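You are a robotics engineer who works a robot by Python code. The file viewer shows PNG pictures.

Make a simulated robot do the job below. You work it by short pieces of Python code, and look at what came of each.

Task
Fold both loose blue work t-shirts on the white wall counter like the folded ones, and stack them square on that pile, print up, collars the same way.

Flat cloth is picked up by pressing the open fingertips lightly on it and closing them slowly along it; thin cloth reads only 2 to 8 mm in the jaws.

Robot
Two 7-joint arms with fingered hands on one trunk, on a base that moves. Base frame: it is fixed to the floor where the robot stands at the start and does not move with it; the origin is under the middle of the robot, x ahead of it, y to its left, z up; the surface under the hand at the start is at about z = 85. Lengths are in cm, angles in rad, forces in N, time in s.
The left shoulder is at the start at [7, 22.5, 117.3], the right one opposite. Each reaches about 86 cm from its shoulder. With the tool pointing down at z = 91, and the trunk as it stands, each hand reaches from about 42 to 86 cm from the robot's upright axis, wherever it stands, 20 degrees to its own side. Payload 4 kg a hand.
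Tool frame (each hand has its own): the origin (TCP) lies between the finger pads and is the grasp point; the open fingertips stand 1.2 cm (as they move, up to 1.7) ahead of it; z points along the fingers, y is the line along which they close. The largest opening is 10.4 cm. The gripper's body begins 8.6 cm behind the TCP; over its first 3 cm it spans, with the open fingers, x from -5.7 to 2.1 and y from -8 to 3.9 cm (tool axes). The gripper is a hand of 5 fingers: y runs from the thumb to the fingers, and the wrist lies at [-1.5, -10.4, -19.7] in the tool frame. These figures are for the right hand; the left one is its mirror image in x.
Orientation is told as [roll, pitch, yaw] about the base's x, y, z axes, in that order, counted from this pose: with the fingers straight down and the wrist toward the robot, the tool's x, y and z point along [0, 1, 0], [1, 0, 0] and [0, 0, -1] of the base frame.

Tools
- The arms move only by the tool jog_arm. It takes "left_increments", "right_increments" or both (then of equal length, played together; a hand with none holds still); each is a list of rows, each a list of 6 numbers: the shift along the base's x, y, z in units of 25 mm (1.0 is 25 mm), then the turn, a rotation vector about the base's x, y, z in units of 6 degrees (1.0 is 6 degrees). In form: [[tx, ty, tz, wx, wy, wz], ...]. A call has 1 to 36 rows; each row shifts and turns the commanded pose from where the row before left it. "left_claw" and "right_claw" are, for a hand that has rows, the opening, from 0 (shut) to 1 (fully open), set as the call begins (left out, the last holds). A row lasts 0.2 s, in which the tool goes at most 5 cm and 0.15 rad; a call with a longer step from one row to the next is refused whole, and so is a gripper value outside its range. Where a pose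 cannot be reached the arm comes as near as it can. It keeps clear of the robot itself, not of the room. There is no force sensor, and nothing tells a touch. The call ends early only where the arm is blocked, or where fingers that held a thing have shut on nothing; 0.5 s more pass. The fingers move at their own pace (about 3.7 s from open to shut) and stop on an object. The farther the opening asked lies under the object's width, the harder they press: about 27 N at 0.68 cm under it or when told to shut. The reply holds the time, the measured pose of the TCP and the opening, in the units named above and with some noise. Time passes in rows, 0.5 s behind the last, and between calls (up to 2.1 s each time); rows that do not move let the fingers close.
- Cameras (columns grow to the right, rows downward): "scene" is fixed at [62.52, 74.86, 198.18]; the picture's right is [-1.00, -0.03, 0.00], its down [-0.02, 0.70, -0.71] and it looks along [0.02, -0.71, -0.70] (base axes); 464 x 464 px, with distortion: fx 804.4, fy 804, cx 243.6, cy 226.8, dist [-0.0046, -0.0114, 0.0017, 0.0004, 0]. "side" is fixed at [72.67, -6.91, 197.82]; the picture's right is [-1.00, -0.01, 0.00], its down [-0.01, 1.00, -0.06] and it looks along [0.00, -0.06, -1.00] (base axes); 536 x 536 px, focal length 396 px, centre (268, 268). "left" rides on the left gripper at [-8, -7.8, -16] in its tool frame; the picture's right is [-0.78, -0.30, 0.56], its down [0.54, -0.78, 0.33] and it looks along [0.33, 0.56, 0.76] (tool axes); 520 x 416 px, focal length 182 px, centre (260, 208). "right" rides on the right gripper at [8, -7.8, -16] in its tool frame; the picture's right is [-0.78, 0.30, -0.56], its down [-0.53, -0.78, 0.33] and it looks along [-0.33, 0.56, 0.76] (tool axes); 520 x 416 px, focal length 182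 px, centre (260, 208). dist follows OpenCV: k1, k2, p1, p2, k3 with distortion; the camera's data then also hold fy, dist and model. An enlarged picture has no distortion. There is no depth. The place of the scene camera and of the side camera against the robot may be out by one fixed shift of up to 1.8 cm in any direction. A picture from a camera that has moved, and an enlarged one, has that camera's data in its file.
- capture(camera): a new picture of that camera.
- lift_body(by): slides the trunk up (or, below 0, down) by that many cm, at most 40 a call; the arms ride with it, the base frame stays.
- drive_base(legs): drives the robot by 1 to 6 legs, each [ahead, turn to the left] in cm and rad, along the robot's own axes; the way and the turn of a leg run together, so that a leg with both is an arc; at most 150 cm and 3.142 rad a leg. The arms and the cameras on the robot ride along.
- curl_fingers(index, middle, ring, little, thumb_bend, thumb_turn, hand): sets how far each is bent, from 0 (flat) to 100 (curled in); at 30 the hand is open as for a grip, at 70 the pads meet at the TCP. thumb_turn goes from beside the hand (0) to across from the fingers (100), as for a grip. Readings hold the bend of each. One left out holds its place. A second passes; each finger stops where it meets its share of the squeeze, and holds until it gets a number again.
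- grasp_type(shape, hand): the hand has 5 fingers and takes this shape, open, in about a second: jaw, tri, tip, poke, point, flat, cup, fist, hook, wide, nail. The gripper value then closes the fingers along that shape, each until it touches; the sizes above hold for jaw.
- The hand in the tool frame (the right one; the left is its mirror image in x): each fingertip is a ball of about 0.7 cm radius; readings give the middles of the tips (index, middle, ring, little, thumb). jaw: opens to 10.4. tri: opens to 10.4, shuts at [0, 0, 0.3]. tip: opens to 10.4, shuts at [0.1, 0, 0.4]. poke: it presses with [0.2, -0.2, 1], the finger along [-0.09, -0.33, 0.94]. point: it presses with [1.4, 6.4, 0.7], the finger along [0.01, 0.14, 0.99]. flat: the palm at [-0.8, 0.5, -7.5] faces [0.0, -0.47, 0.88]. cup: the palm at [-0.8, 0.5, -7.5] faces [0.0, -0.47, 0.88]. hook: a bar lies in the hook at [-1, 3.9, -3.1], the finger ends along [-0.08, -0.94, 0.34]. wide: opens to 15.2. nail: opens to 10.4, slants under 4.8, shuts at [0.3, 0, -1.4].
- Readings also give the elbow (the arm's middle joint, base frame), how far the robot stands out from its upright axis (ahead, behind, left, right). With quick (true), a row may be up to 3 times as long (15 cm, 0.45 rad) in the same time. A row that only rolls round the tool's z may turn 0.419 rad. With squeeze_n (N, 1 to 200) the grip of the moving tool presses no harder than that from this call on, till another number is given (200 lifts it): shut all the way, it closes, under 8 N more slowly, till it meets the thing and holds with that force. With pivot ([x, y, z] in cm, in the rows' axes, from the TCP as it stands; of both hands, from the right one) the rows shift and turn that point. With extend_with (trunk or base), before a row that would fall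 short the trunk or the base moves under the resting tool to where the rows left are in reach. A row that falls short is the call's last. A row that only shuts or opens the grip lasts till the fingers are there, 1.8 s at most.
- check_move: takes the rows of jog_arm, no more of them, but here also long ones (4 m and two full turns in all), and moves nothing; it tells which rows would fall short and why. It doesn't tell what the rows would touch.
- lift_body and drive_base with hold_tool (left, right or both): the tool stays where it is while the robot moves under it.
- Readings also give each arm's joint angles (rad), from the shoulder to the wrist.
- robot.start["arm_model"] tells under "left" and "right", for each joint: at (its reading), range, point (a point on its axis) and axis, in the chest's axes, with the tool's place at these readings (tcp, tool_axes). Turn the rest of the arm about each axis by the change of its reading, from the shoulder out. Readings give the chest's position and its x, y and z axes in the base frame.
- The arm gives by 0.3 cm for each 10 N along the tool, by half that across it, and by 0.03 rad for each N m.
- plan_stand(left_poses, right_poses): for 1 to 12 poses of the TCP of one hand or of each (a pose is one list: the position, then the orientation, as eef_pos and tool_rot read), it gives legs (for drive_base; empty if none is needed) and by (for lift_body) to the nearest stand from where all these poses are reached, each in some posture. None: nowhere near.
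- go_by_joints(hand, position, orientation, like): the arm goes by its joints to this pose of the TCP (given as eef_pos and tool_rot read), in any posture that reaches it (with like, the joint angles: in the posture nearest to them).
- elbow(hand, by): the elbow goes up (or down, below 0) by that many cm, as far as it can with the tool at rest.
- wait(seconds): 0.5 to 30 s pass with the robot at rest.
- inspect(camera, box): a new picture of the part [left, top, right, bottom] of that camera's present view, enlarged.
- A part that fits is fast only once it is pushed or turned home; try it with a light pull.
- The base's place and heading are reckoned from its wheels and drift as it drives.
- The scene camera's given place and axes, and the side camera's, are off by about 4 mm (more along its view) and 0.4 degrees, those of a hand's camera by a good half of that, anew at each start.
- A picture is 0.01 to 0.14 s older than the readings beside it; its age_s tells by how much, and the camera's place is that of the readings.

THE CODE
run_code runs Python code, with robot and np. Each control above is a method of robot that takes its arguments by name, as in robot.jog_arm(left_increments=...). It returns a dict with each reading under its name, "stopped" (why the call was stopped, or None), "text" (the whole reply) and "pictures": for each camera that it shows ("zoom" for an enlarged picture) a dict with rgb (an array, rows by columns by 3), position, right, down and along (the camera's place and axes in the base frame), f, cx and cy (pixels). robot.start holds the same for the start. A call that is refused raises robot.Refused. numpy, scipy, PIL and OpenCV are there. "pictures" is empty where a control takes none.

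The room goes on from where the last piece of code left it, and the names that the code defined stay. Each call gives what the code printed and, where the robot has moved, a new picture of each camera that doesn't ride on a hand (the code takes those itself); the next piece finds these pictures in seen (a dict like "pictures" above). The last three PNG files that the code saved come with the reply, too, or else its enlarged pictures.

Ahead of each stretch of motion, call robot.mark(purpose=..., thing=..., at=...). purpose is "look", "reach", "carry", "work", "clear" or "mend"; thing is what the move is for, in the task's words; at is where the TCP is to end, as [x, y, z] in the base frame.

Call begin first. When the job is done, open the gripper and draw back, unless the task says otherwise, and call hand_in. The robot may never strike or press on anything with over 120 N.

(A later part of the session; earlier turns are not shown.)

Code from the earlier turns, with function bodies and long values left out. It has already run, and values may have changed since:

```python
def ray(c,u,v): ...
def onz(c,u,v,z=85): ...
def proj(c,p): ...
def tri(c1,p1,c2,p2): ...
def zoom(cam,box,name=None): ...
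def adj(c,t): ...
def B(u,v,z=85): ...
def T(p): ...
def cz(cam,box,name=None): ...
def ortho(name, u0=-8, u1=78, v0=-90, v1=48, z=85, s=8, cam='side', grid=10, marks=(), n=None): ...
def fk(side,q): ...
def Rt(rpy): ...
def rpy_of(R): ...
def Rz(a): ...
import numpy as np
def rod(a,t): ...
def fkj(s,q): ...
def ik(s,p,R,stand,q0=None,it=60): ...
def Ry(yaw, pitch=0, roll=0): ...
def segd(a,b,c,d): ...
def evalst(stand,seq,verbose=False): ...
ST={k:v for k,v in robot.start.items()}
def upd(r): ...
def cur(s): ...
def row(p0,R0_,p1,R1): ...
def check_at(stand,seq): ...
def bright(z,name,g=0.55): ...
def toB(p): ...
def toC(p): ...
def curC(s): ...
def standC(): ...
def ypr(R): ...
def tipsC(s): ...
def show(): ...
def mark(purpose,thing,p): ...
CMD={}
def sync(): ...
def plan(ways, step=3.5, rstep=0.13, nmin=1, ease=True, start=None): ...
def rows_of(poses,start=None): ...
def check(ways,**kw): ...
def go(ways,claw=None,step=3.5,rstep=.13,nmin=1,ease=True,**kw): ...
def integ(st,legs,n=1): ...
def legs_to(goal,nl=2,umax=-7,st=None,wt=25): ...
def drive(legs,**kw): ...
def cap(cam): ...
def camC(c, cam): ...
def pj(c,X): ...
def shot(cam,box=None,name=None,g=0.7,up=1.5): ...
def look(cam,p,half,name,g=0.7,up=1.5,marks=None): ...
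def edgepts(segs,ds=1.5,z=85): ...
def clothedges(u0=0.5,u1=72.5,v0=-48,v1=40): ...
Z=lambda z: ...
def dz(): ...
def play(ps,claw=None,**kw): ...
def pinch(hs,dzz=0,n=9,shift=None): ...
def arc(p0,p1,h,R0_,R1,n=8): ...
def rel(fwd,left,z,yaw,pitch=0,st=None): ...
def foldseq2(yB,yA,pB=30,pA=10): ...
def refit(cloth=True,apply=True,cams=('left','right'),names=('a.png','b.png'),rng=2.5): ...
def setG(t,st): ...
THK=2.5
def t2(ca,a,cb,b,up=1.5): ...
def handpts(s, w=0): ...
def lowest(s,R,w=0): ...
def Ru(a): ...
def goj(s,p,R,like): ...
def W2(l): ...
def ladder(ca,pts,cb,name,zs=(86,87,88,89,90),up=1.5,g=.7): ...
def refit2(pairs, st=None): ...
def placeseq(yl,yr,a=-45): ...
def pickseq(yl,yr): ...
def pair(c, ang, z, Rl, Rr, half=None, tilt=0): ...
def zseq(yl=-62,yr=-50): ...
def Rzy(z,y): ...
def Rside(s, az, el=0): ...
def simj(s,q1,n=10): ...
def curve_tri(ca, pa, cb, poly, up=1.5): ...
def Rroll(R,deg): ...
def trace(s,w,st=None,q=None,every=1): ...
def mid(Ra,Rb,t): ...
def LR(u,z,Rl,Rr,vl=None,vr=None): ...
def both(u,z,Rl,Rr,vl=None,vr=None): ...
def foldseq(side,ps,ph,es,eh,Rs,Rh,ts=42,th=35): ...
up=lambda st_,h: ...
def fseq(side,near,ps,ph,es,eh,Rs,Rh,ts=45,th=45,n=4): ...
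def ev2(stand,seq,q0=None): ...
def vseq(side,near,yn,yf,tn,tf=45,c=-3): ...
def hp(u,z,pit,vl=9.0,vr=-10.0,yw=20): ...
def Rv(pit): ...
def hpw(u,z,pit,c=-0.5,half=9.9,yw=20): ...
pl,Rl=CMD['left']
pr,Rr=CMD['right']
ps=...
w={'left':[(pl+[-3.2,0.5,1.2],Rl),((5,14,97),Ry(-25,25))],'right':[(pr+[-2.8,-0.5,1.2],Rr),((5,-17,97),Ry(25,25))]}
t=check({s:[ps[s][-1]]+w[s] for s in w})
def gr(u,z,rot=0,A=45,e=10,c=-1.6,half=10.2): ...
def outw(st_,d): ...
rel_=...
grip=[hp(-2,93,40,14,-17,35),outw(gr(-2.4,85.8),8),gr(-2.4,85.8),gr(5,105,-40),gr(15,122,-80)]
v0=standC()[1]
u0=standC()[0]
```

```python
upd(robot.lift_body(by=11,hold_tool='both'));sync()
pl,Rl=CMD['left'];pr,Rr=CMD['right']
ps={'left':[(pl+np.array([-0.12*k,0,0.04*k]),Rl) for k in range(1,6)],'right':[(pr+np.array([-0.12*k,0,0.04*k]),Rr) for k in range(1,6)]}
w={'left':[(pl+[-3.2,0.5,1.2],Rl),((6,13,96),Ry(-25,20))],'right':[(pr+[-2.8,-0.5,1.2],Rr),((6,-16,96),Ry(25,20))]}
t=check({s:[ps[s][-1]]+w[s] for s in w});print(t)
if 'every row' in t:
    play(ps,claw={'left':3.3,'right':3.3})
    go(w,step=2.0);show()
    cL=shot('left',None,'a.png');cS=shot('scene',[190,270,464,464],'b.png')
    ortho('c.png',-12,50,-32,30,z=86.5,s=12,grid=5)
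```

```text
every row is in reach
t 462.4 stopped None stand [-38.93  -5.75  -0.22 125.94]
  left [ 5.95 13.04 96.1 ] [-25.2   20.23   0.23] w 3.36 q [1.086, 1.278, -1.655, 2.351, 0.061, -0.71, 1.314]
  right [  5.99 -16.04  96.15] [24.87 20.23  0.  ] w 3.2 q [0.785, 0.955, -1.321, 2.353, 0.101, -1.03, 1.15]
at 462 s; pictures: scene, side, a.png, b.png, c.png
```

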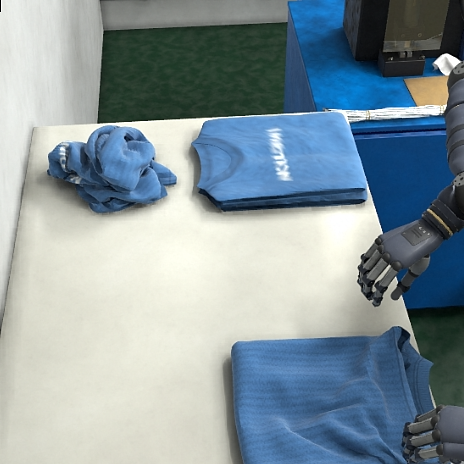

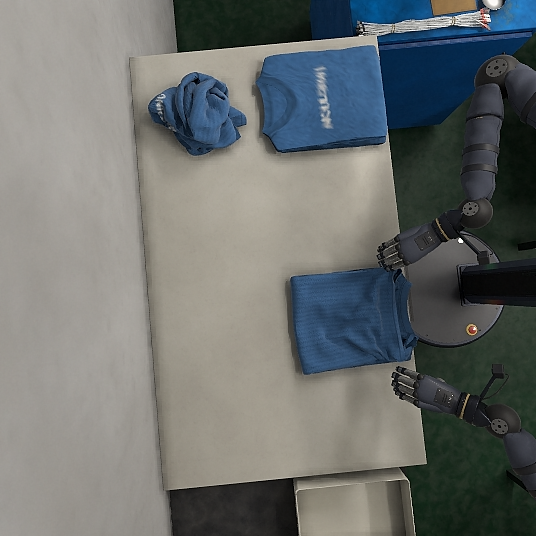

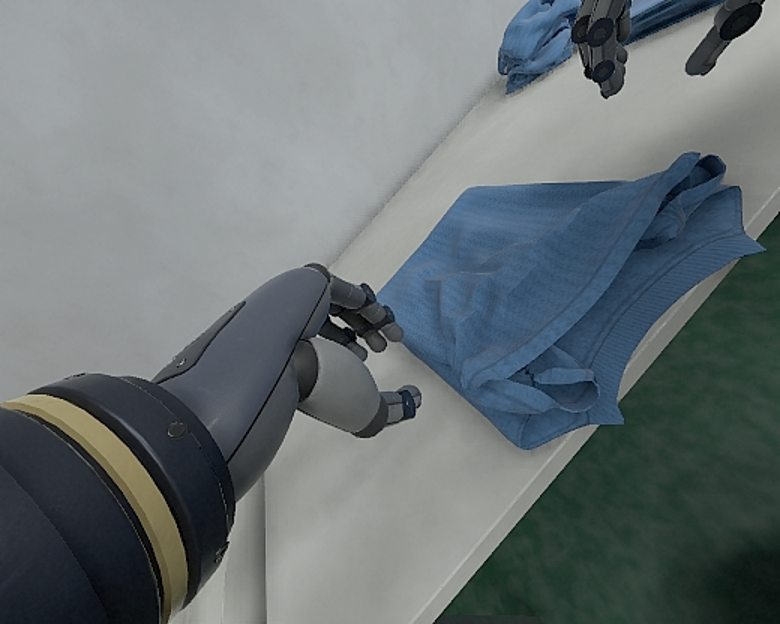

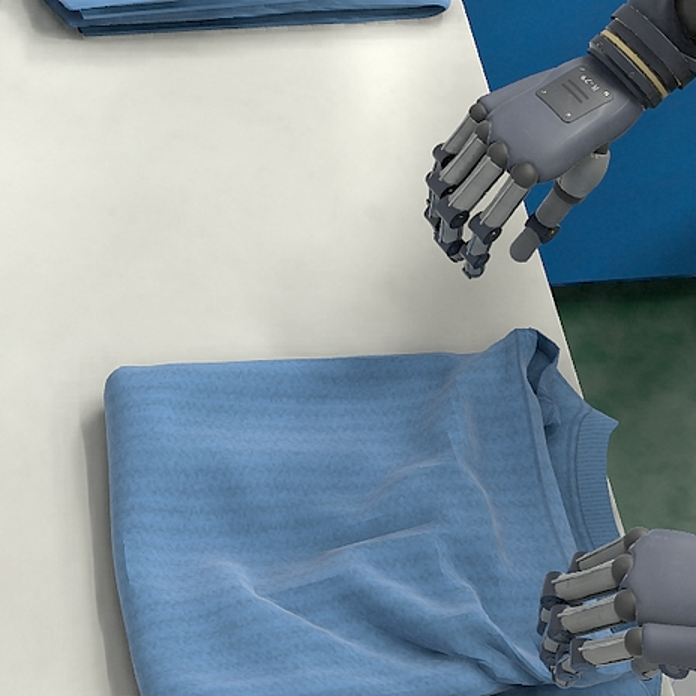

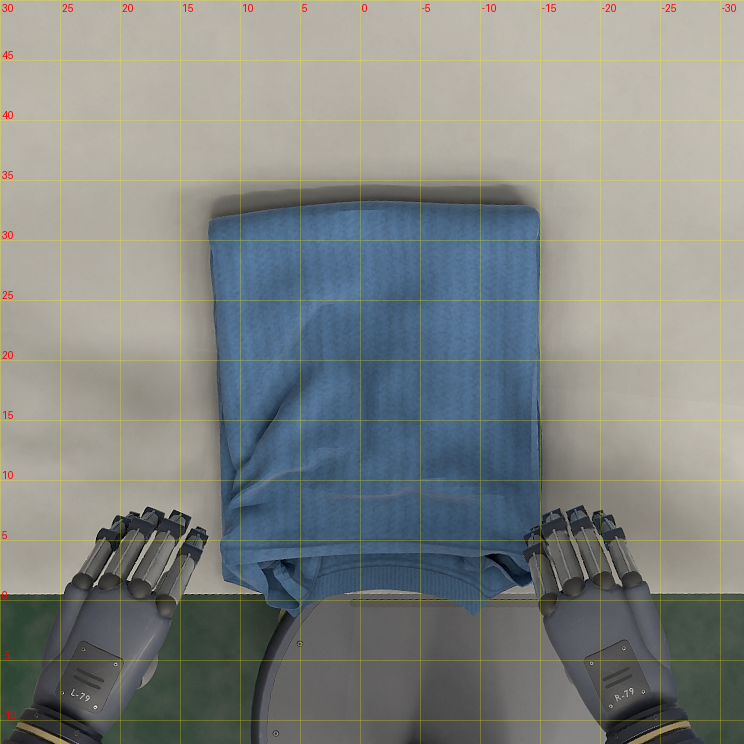

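```python
RLd=Ry(-22,8);RRd=Ry(22,8)
w0={'left':[((10.8,8.6,92),RLd),((10.8,8.2,86.6),RLd)],'right':[((10.8,-11.8,92),RRd),((10.8,-11.4,86.6),RRd)]}
w1={'left':[((2.2,8.2,86.6),RLd)],'right':[((2.2,-11.4,86.6),RRd)]}
t=check({s:w0[s]+w1[s] for s in w0});print(t)
if 'every row' in t:
    mark('work','folded t-shirt: slide it to the edge',(2.2,8.2,86.6))
    go(w0,claw={'left':0,'right':0},step=2.0);dz()
    go(w1,step=1.5);dz()
    cL=shot('left',None,'a.png');cR=shot('right',None,'b.png')
    ortho('c.png',-16,42,-32,30,z=86.5,s=12,grid=5)
```

```text
every row is in reach
   left meas-cmd [-0.08  0.    0.34] z 86.94 w 0.0 tips z [ 0.28  0.32 -0.02 -1.21 -0.01]
   right meas-cmd [-0.04  0.01  0.26] z 86.86 w 0.0 tips z [ 0.34  0.27 -0.04 -1.26  0.14]
   left meas-cmd [ 0.07 -0.03  0.31] z 86.91 w 0.0 tips z [ 0.28  0.32 -0.02 -1.21 -0.01]
   right meas-cmd [0.1  0.07 0.26] z 86.86 w 0.0 tips z [ 0.3   0.27 -0.04 -1.16  0.19]
at 467 s; pictures: scene, side, a.png, b.png, c.png
```

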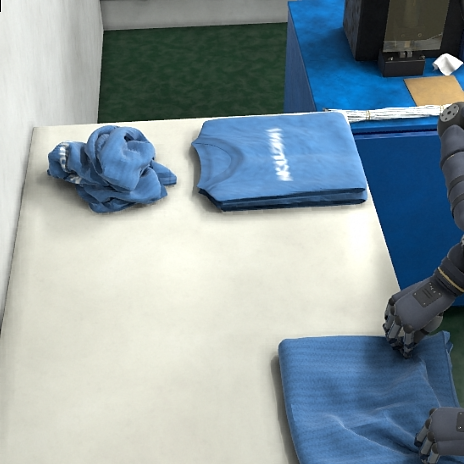

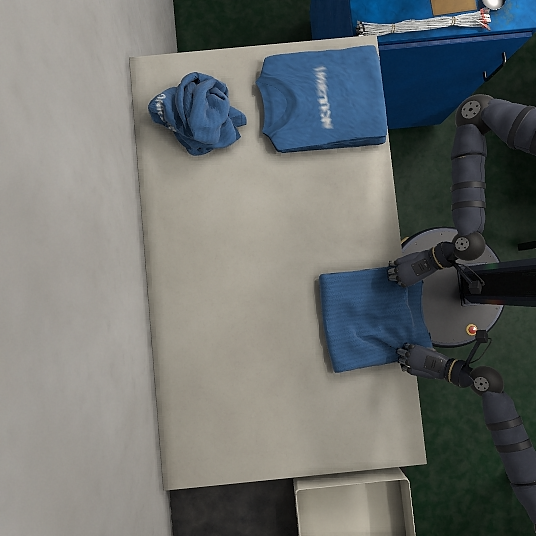

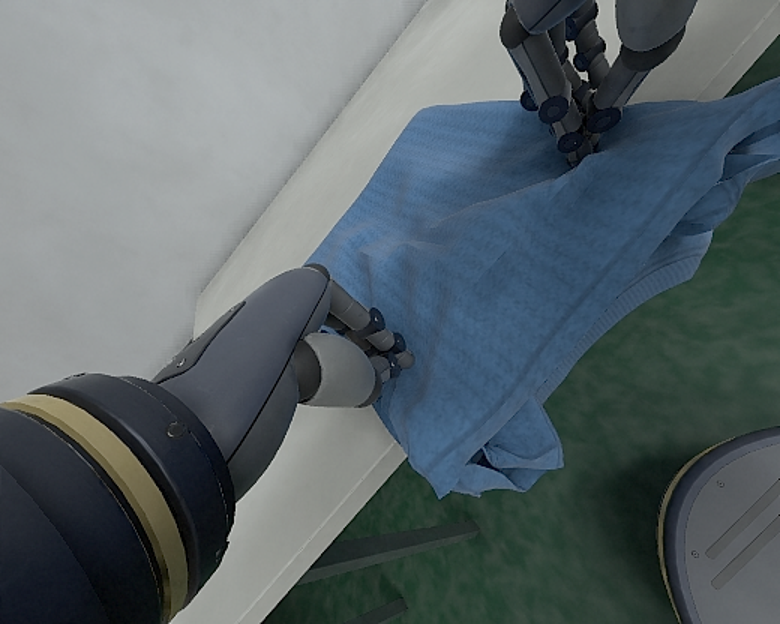

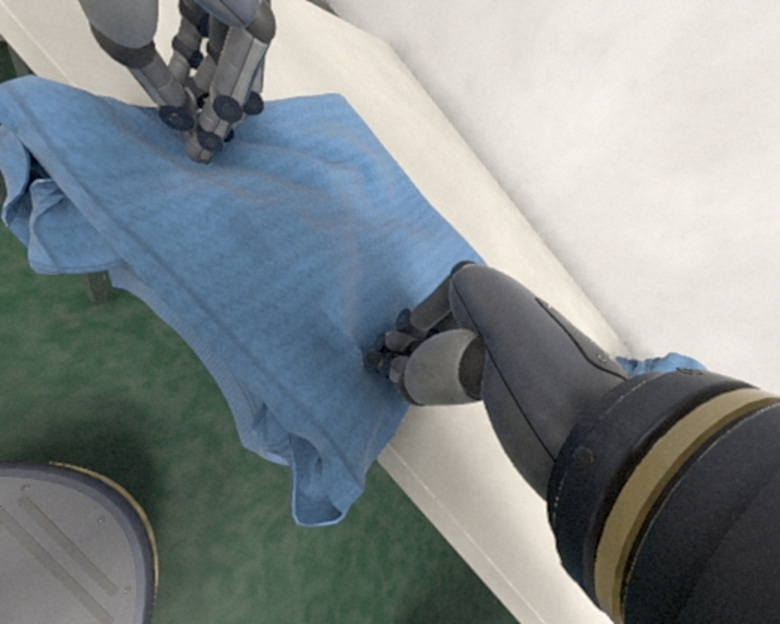

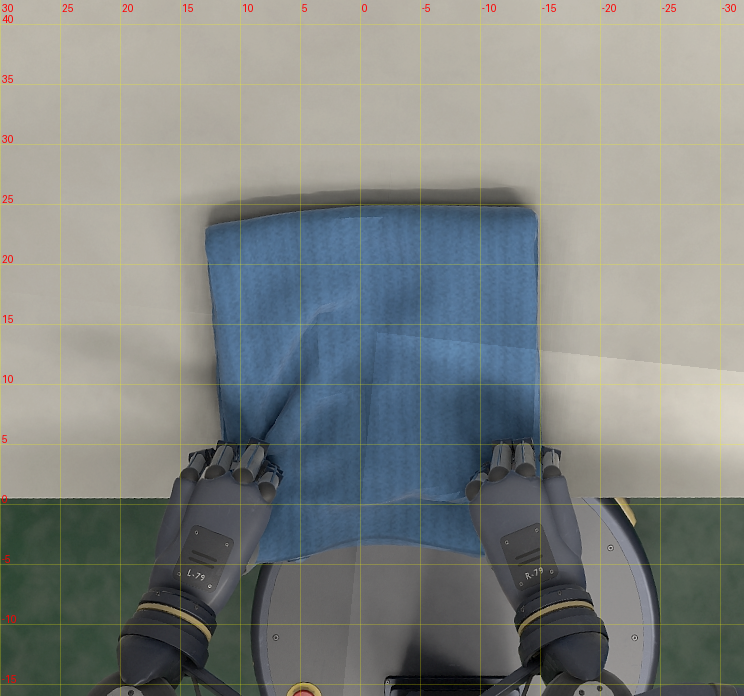

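```python
pg=outw(gr(-2.4,85.4),9)
w={'left':[((2,8.8,91.5),Ry(-24,12)),((-4.5,16,92),Ry(-38,48)),pg['left']],'right':[((2,-12,91.5),Ry(24,12)),((-4.5,-19.2,92),Ry(38,48)),pg['right']]}
t=check({s:w[s]+[gr(-2.4,85.4)[s]] for s in w});print(t)
if 'every row' in t:
    mark('reach','folded t-shirt: both corners of its open end',(-2.4,8.6,85.4))
    go(w,claw={'left':9.5,'right':9.5},step=2.5,rstep=0.11);show()
    cL=shot('left',None,'a.png');cR=shot('right',None,'b.png')
    ortho('c.png',-16,30,-32,30,z=85,s=12,grid=2)
```

```text
every row is in reach
t 473.2 stopped None stand [-38.93  -5.75  -0.22 125.91]
  left [-8.73 14.91 87.07] [-44.23  80.27  -0.57] w 9.34 q [0.368, 1.023, -1.808, 1.532, -2.26, -1.623, 2.864]
  right [ -8.69 -18.11  87.03] [42.75 80.1   2.52] w 9.52 q [0.136, 0.899, -1.468, 1.614, -2.388, -1.361, 2.82]
at 473 s; pictures: scene, side, a.png, b.png, c.png
```

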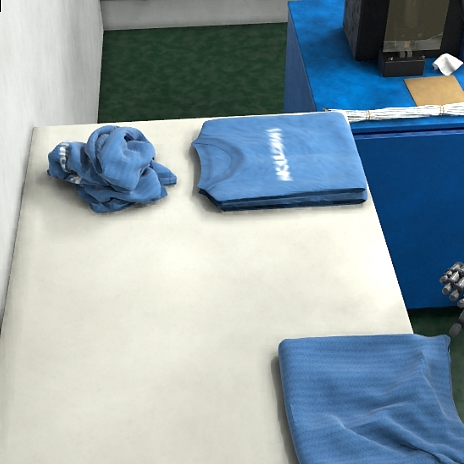

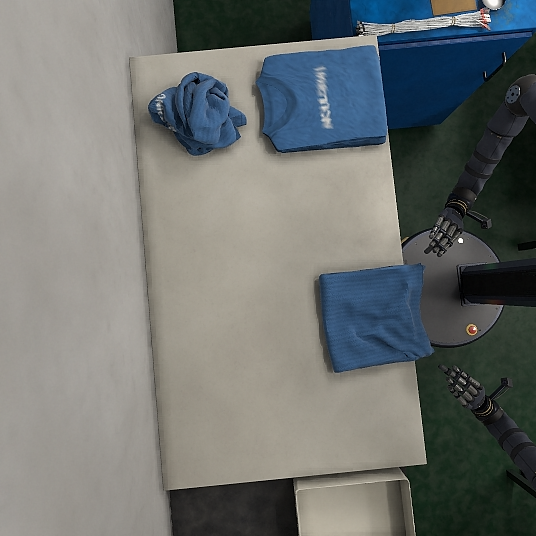

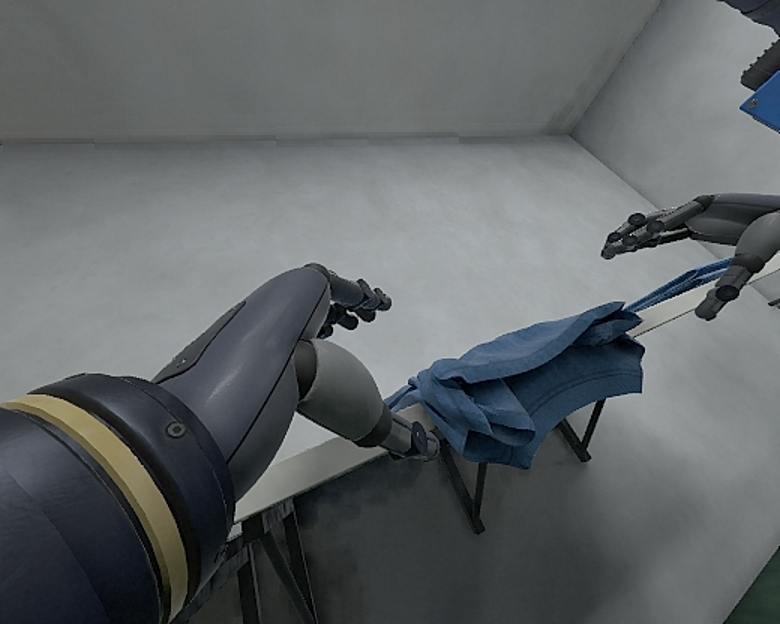

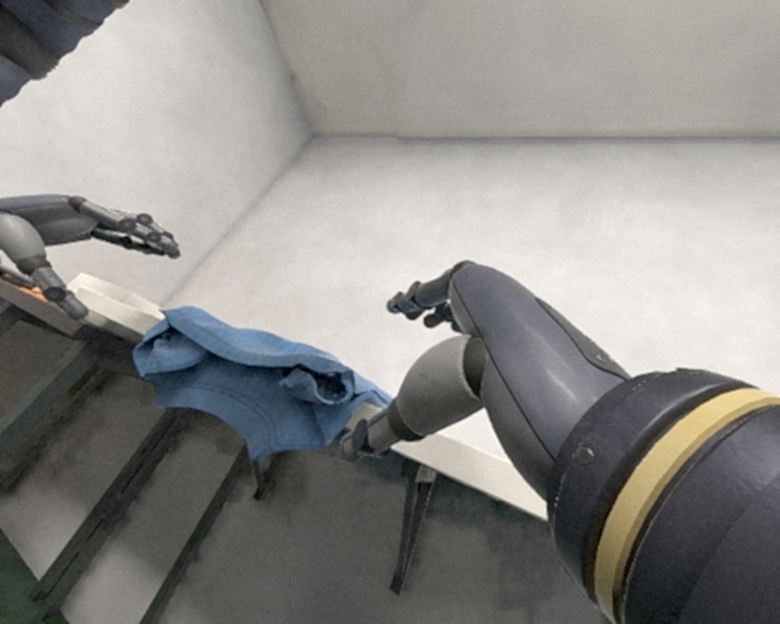

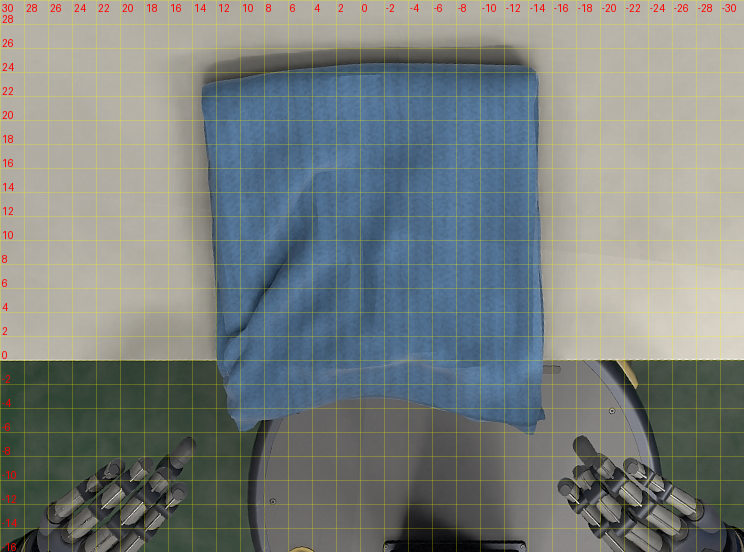

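```python
cL=shot('left',[255,175,445,327],'a.png',g=0.55);cR=shot('right',[75,180,275,340],'b.png',g=0.7)
print(np.round(cL['position'],1),np.round(cR['position'],1),THK)
```

```text
[-26.5  21.3  82.1] [-26.5 -24.5  82.1] 2.5
at 473 s; pictures: a.png, b.png
```

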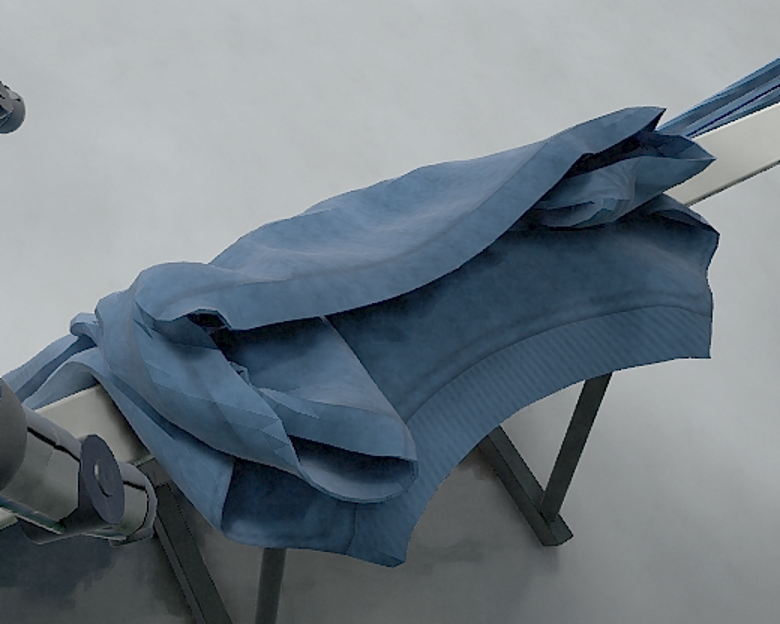

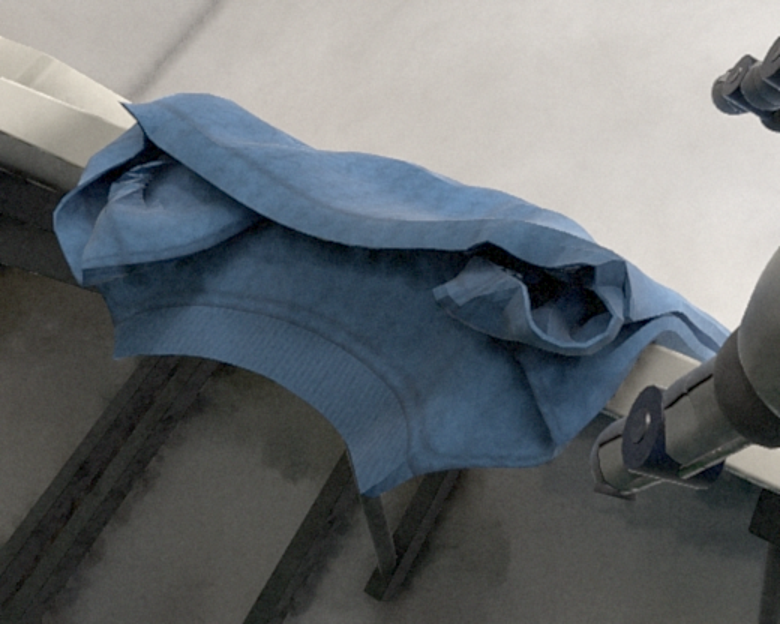

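```python
for n,a,b in [('neckL',(405,565),(116,357)),('neckR',(710,357),(365,497)),('shR',(719,235),(555,457)),('hemR',(666,108),(624,260)),('flapL',(415,478),(84,270)),('hemL',(133,308),(122,103)),('flapR',(715,158),(585,355))]:
    print(n,t2(cL,a,cR,b))
def onv(c,px,v,up=1.5):
    d=ray(c,px[0]/up,px[1]/up);o=c['position']
    if isinstance(d,tuple):o,d=d
    return np.round(o+d*(v-o[1])/d[1],1)
def onu(c,px,u,up=1.5):
    d=ray(c,px[0]/up,px[1]/up);o=c['position']
    if isinstance(d,tuple):o,d=d
    return np.round(o+d*(u-o[0])/d[0],1)
print('shL',[onv(cL,(224,535),v) for v in (11,11.7,12.4)],'edge',onv(cL,(150,455),12),onv(cL,(100,383),12))
print('shR',[onv(cR,(555,457),v) for v in (-14.3,-15)],onv(cR,(603,410),-15),onv(cR,(655,342),-15))
print('table top edge',onu(cL,(40,410),0),onu(cL,(720,142),0),onu(cR,(700,365),0),'bottom',onu(cL,(0,530),0),onu(cL,(750,178),0))
```

```text
neckL (array([-2.5,  5.4, 76.3]), np.float64(0.11))
neckR (array([-4.3, -9.5, 77.1]), np.float64(0.13))
shR (array([ -4.3, -14.7,  80.4]), np.float64(0.22))
hemR (array([ -6.1, -14.8,  86. ]), np.float64(0.43))
flapL (array([-5.7,  5.8, 78.8]), np.float64(0.29))
hemL (array([-5.5, 11.4, 85.6]), np.float64(0.75))
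flapR (array([ -6.1, -15. ,  83.2]), np.float64(0.01))
shL [array([-3.6, 11. , 79.4]), array([-5.2, 11.7, 79.6]), array([-6.7, 12.4, 79.7])] edge [-3.5 12.  82.1] [-2.1 12.  84.7]
shR [array([ -3.4, -14.3,  80.3]), array([ -5. , -15. ,  80.4])] [ -3.1 -15.   82.1] [ -1.2 -15.   84.8]
table top edge [ 0.  13.6 84.9] [  0.  -27.   84.2] [  0.  -16.5  84.8] bottom [ 0.  16.4 82. ] [  0.  -26.8  82. ]
at 473 s; pictures: none, as the robot has not moved
```

```python
g0=gr(-2.3,83.7,c=-1.75,half=10.15)
pre={s:(g0[s][0]+np.array([-3.0,4.8*(1 if s=='left' else -1),0]),g0[s][1]) for s in g0}
w={s:[pre[s],g0[s]] for s in g0}
g1=gr(-2.3,86.1,c=-1.75,half=10.15)
t=check({s:w[s]+[g1[s]] for s in w});print(t)
if 'every row' in t:
    go(w,claw={'left':10.4,'right':10.4},step=1.5);dz()
    for s in g0:print(s,np.round(tipsC(s),1).tolist())
    cL=shot('left',[190,150,430,342],'a.png',g=0.55);cR=shot('right',[90,150,330,342],'b.png',g=0.7)
    ortho('c.png',-16,14,-26,22,z=86,s=16,grid=2)
```

```text
every row is in reach
   left meas-cmd [-0.04  0.15  0.06] z 83.76 w 9.68 tips z [ 0.45  0.42 -0.08 -1.94  0.04]
   right meas-cmd [-0.02 -0.02  0.07] z 83.77 w 10.28 tips z [ 0.39  0.44 -0.08 -1.89  0.07]
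left [[-1.8, 7.2, 89.0], [-0.5, 8.4, 89.5], [0.4, 10.0, 89.6], [0.0, 12.3, 89.7], [-3.0, 9.2, 77.9]]
right [[-1.8, -10.5, 89.3], [-0.5, -11.7, 89.5], [0.4, -13.3, 89.7], [0.1, -15.6, 89.6], [-3.1, -12.5, 77.8]]
at 477 s; pictures: scene, side, a.png, b.png, c.png
```

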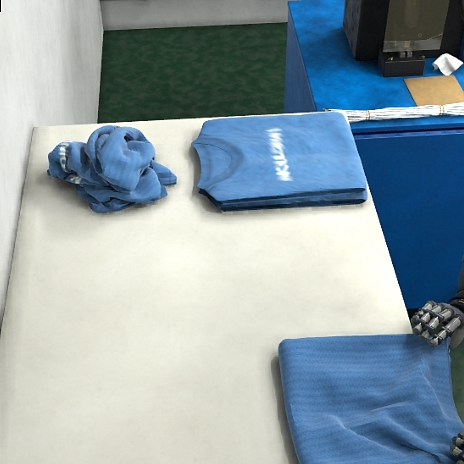

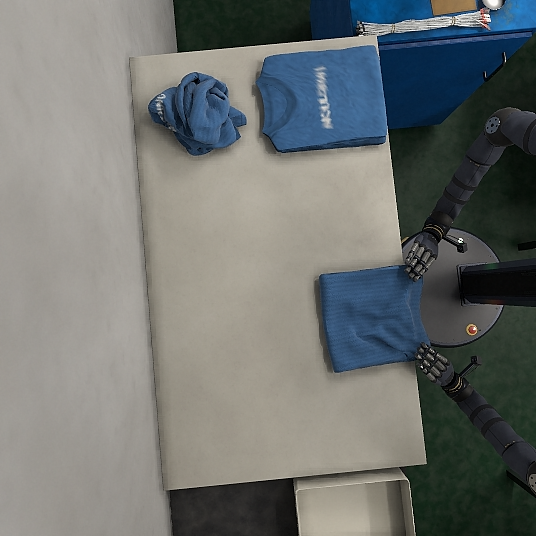

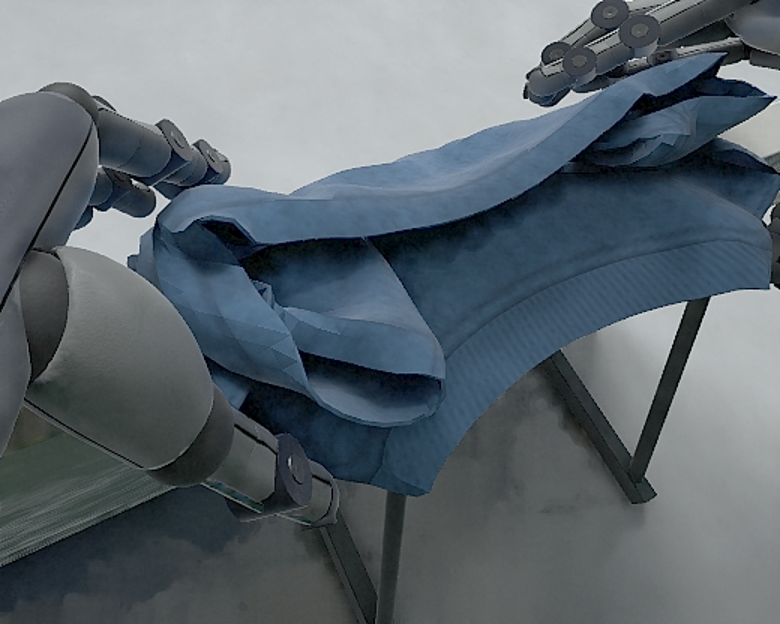

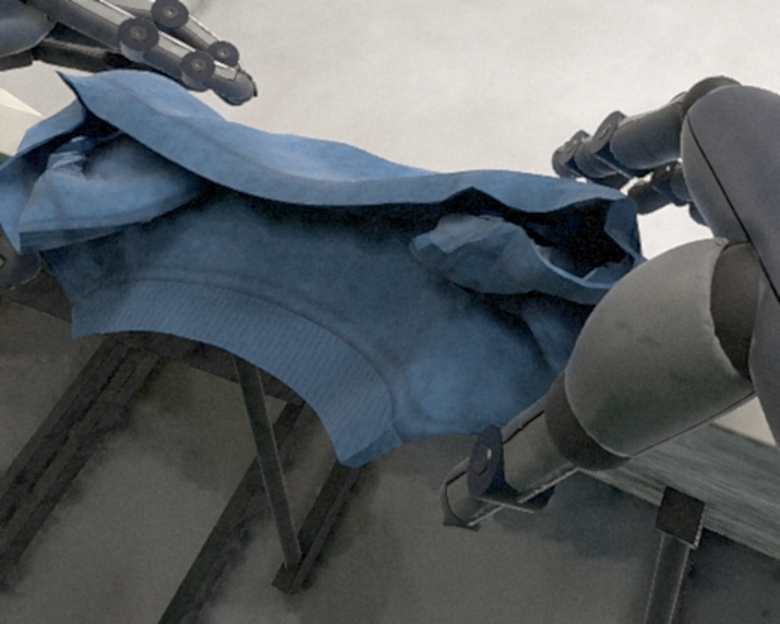

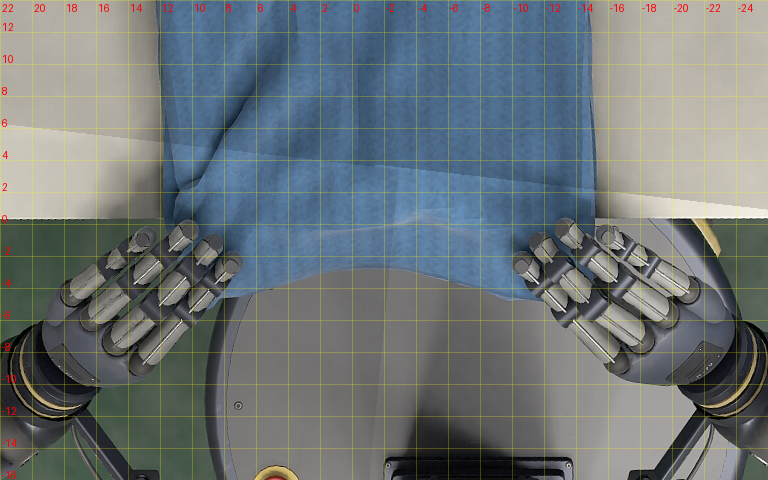

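```python
pl,Rl=CMD['left'];pr,Rr=CMD['right']
w={'left':[(pl+[0.3,0,-0.9],Rl),(pl+[1.6,0,-0.8],Rl)],'right':[(pr+[0.3,0,-0.2],Rr),(pr+[0.9,0,-0.1],Rr)]}
t=check(w);print(t)
if 'every row' in t:
    go(w,step=0.8,nmin=3);dz()
    for s in g0:print(s,np.round(tipsC(s),1).tolist())
    cL=shot('left',[190,150,430,342],'a.png',g=0.55);cR=shot('right',[90,150,330,342],'b.png',g=0.7)
```

```text
every row is in reach
   left meas-cmd [-0.03  0.16  0.06] z 82.96 w 9.68 tips z [ 0.45  0.42 -0.08 -1.94  0.04]
   right meas-cmd [ 0.01 -0.01  0.13] z 83.73 w 10.28 tips z [ 0.39  0.44 -0.08 -1.89  0.07]
left [[-0.1, 7.2, 88.3], [1.1, 8.4, 88.7], [2.0, 10.0, 88.8], [1.6, 12.3, 88.9], [-1.4, 9.3, 77.1]]
right [[-0.9, -10.5, 89.2], [0.5, -11.7, 89.4], [1.4, -13.3, 89.7], [1.1, -15.6, 89.6], [-2.2, -12.5, 77.8]]
at 481 s; pictures: scene, side, a.png, b.png
```

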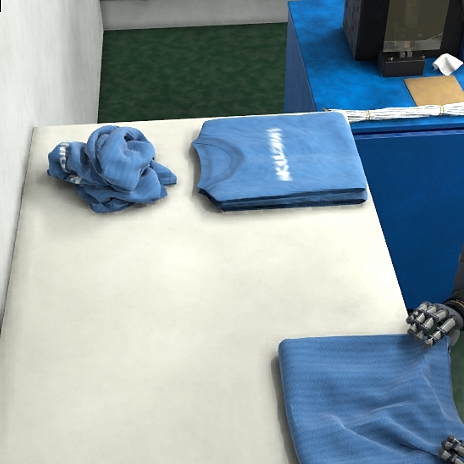

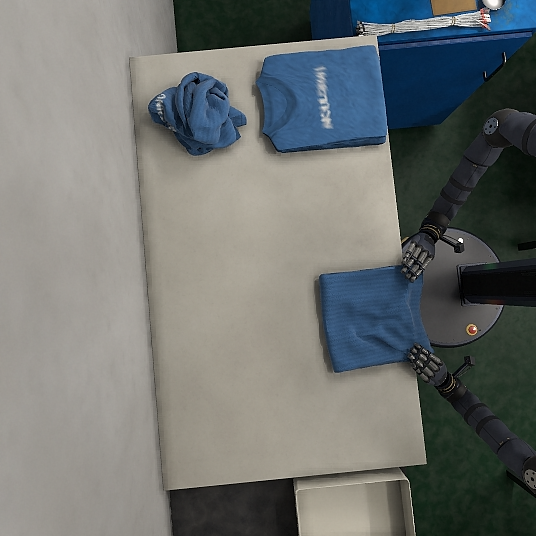

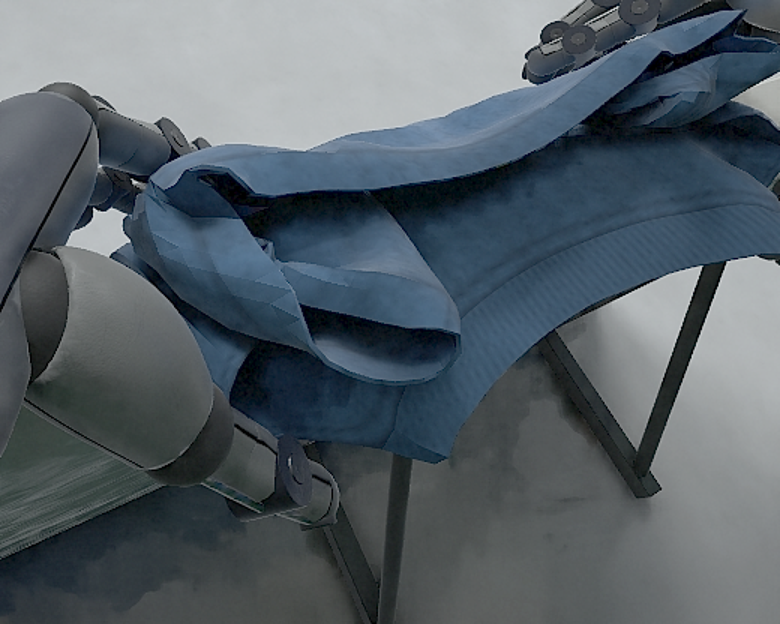

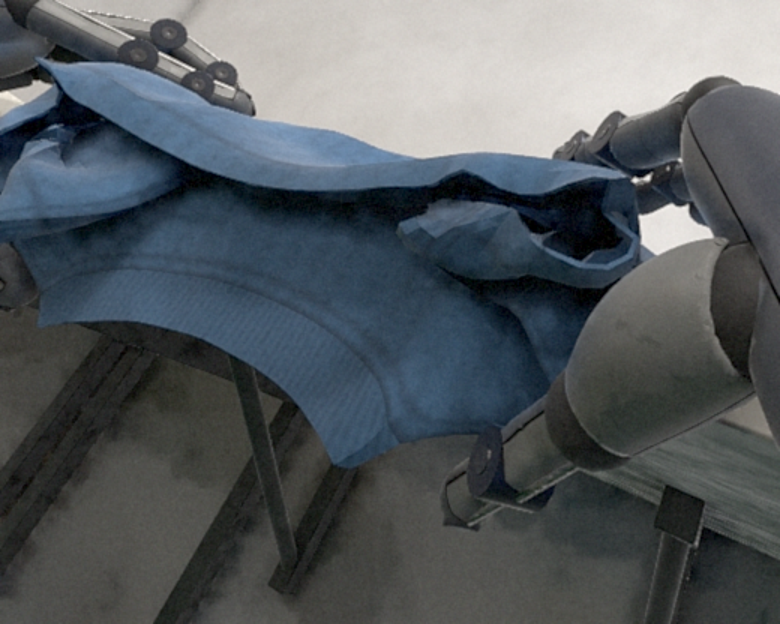

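```python
ps={}
for s in('left','right'):
    p0,R_=CMD[s];ps[s]=[]
    for k in range(1,20):
        a=np.clip((k-2)/8,0,1);b=min(1,k/16)
        ps[s].append((np.array([p0[0]+(-2.3-p0[0])*a,p0[1],p0[2]+(86.1-p0[2])*b]),R_))
play(ps,claw={'left':0,'right':0});dz()
for s in g0:print(s,np.round(tipsC(s),1).tolist())
cL=shot('left',[190,150,430,342],'a.png',g=0.55);cR=shot('right',[90,150,330,342],'b.png',g=0.7)
ortho('c.png',-16,30,-26,22,z=86,s=14,grid=2)
```

```text
left meas-cmd [-0.03  0.13  0.11] z 86.21 w 3.68 tips z [ 0.55  0.45  0.04 -1.15 -0.06]
   right meas-cmd [ 0.04 -0.04  0.23] z 86.33 w 0.0 tips z [ 0.43  0.51  0.07 -1.21  0.42]
left [[-1.8, 7.2, 90.6], [-1.2, 9.0, 86.6], [-0.1, 10.2, 88.4], [0.2, 12.1, 88.8], [-2.7, 8.6, 84.8]]
right [[-2.4, -11.0, 86.8], [-1.0, -12.4, 86.8], [-0.2, -13.8, 86.4], [-0.1, -15.8, 86.7], [-2.2, -11.8, 84.8]]
at 488 s; pictures: scene, side, a.png, b.png, c.png
```

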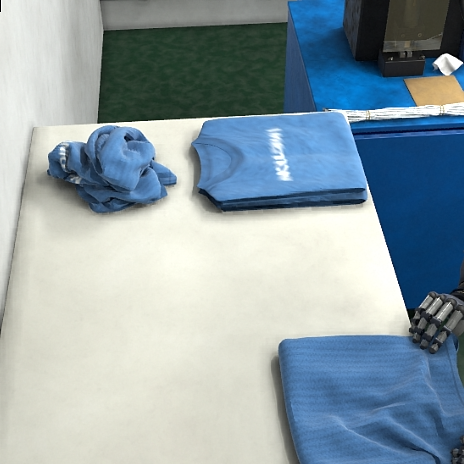

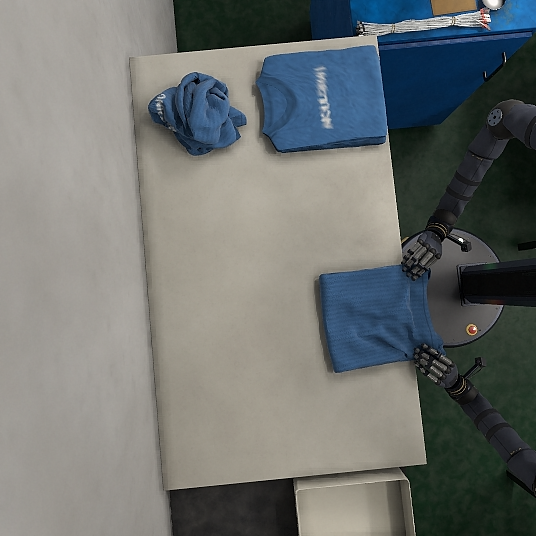

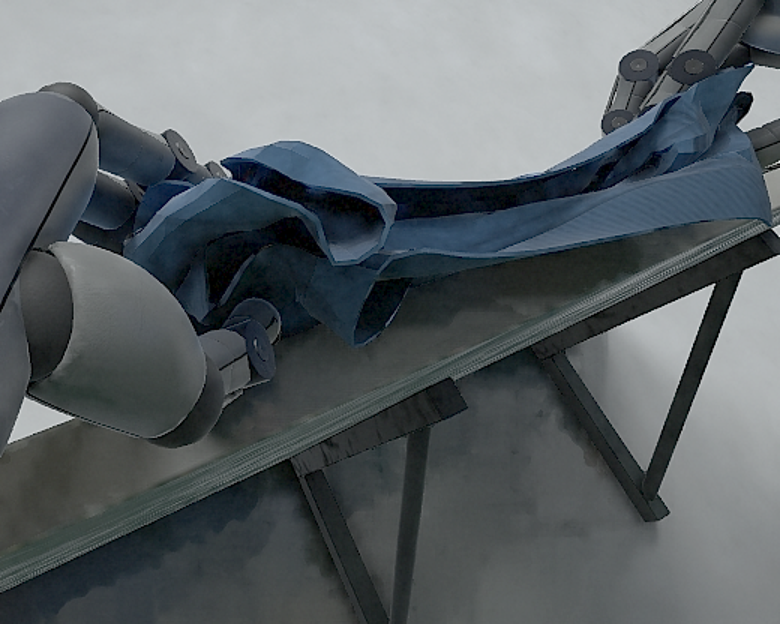

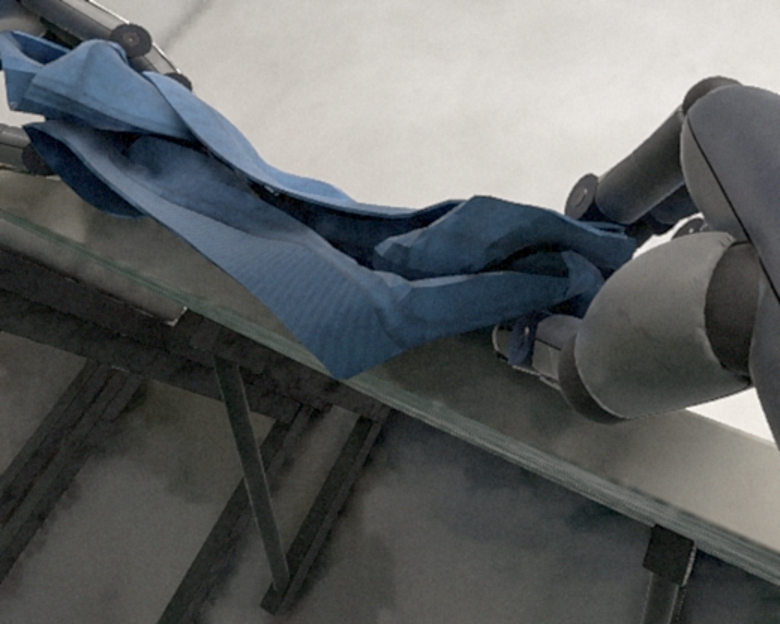

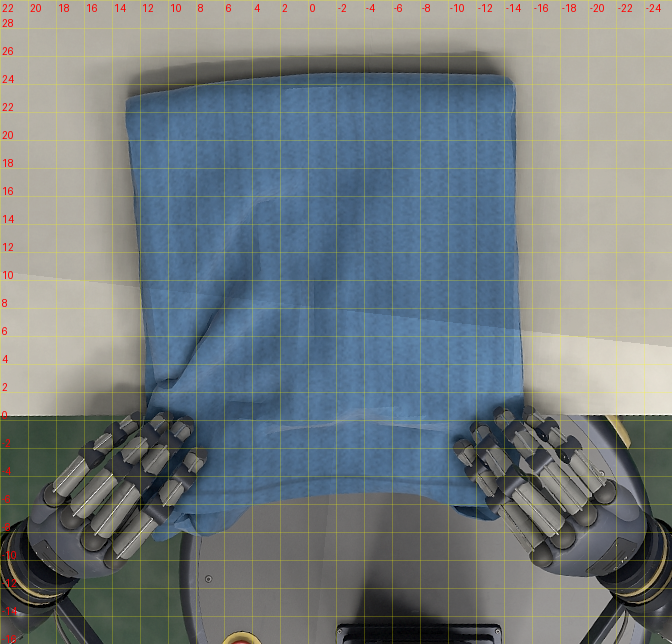

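```python
print(ST['left_bend'],ST['right_bend'],ST['left_fingertips'])
print(ST['text'][:1500])
cR=look('right',(-2,9,87),7,'a.png',g=0.6)
cO=look('side',(-2,9,87),7,'b.png',g=0.6)
```

```text
[39.0, 70.0, 59.0, 59.0, 59.0, 100.0] [67.0, 70.0, 71.0, 72.0, 67.0, 100.0] [[-0.58, 4.51, 0.55], [1.15, 0.43, 0.45], [2.73, 2.21, 0.04], [4.29, 2.43, -1.15], [-0.22, -1.42, -0.06]]
time: 487.5
left_eef_pos: [28.33, 8.54, 86.21]
left_tool_rot: [0.002, -1.401, -0.614]
left_gripper_width: 3.68
left_shape: jaw
left_bend: [39.0, 70.0, 59.0, 59.0, 59.0, 100.0]
left_fingertips: [[-0.58, 4.51, 0.55], [1.15, 0.43, 0.45], [2.73, 2.21, 0.04], [4.29, 2.43, -1.15], [-0.22, -1.42, -0.06]]
left_joint angles: [0.447, 0.866, -1.751, 1.484, -2.19, -1.466, 2.861]
left_elbow: [3.0, 36.7, 105.1]
right_eef_pos: [31.86, -11.63, 86.33]
right_tool_rot: [0.038, -1.396, 0.918]
right_gripper_width: 0.0
right_shape: jaw
right_bend: [67.0, 70.0, 71.0, 72.0, 67.0, 100.0]
right_fingertips: [[0.76, 0.53, 0.43], [-1.17, 0.53, 0.51], [-2.78, 0.14, 0.07], [-4.27, 0.21, -1.21], [0.09, -1.49, 0.42]]
right_joint angles: [0.248, 0.721, -1.445, 1.52, -2.332, -1.223, 2.829]
right_elbow: [15.0, -51.7, 100.7]
left joints allow a turn about the tool's z of: [2.793, -0.349]
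right joints allow a turn about the tool's z of: [0.698, -2.967]
trunk travel left (down, up): [-75.4, 18.6]
robot x, y, heading: [-5.33, -11.73, 0.166]
stands out: [40.0, 27.0, 54.0, 50.0]
chest position: [-5.62, -11.8, 125.91]
chest axes: [[0.9861, 0.1663, 0.0001], [-0.1663, 0.9861, 0.0001], [-0.0001, -0.0001, 1.0]]
at 488 s; pictures: a.png, b.png
```

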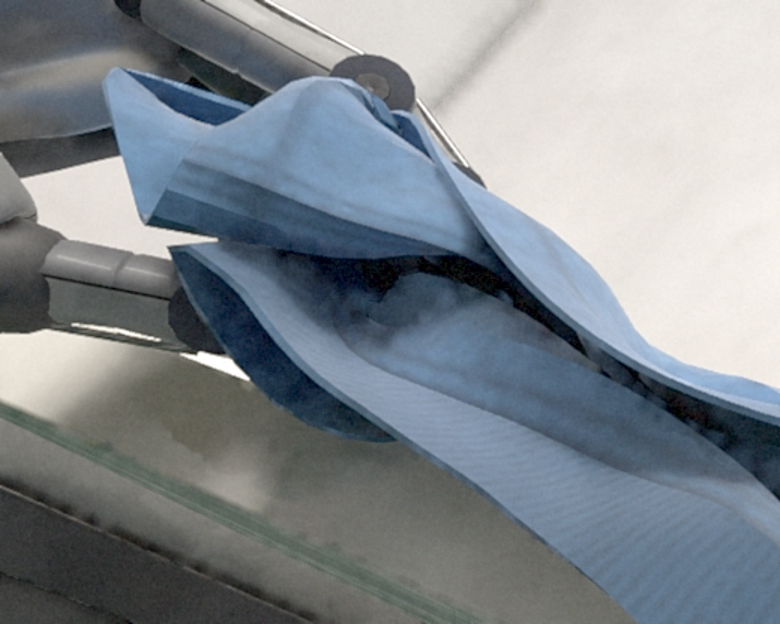

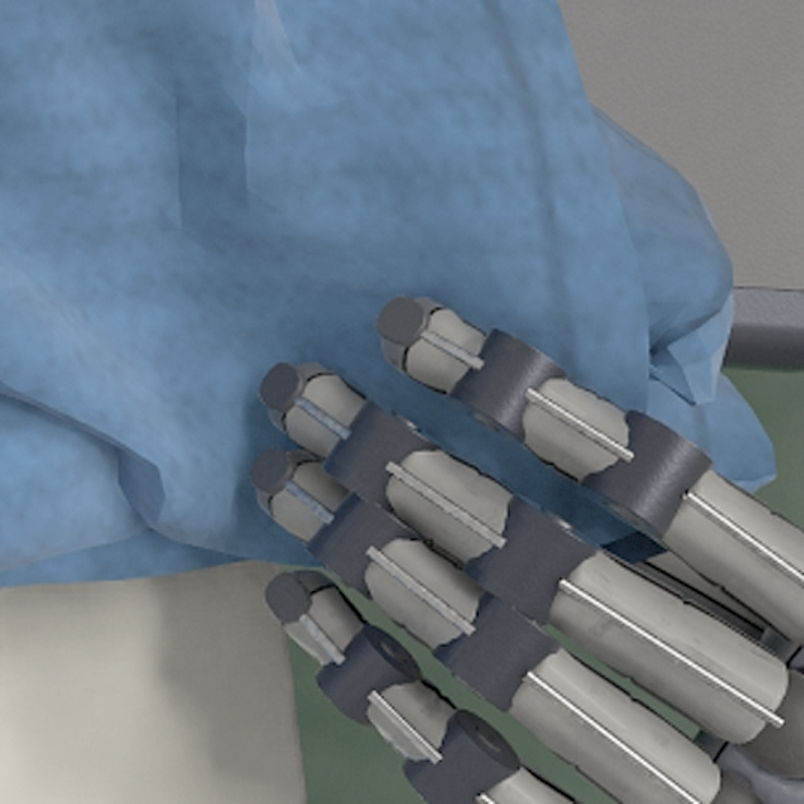

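```python
r=upd(robot.curl_fingers(index=72,middle=72,ring=70,little=70,thumb_bend=72,hand='left'))
print(ST['left_bend'],ST['left_fingertips'],ST['left_gripper_width'],ST['stopped']);dz()
cL=shot('left',[190,150,430,342],'a.png',g=0.55);cR=look('right',(-2,9,87),7,'b.png',g=0.6)
```

```text
[67.0, 69.0, 70.0, 70.0, 68.0, 100.0] [[-0.63, 0.94, 0.41], [1.12, 0.77, 0.35], [2.88, 0.78, 0.01], [4.16, 0.97, -1.21], [0.0, -1.14, 0.33]] 0.76 None
   left meas-cmd [-0.08  0.14  0.06] z 86.16 w 0.76 tips z [ 0.41  0.35  0.01 -1.21  0.33]
   right meas-cmd [ 0.03 -0.04  0.22] z 86.32 w 0.0 tips z [ 0.48  0.53  0.1  -1.21  0.4 ]
at 490 s; pictures: scene, side, a.png, b.png
```

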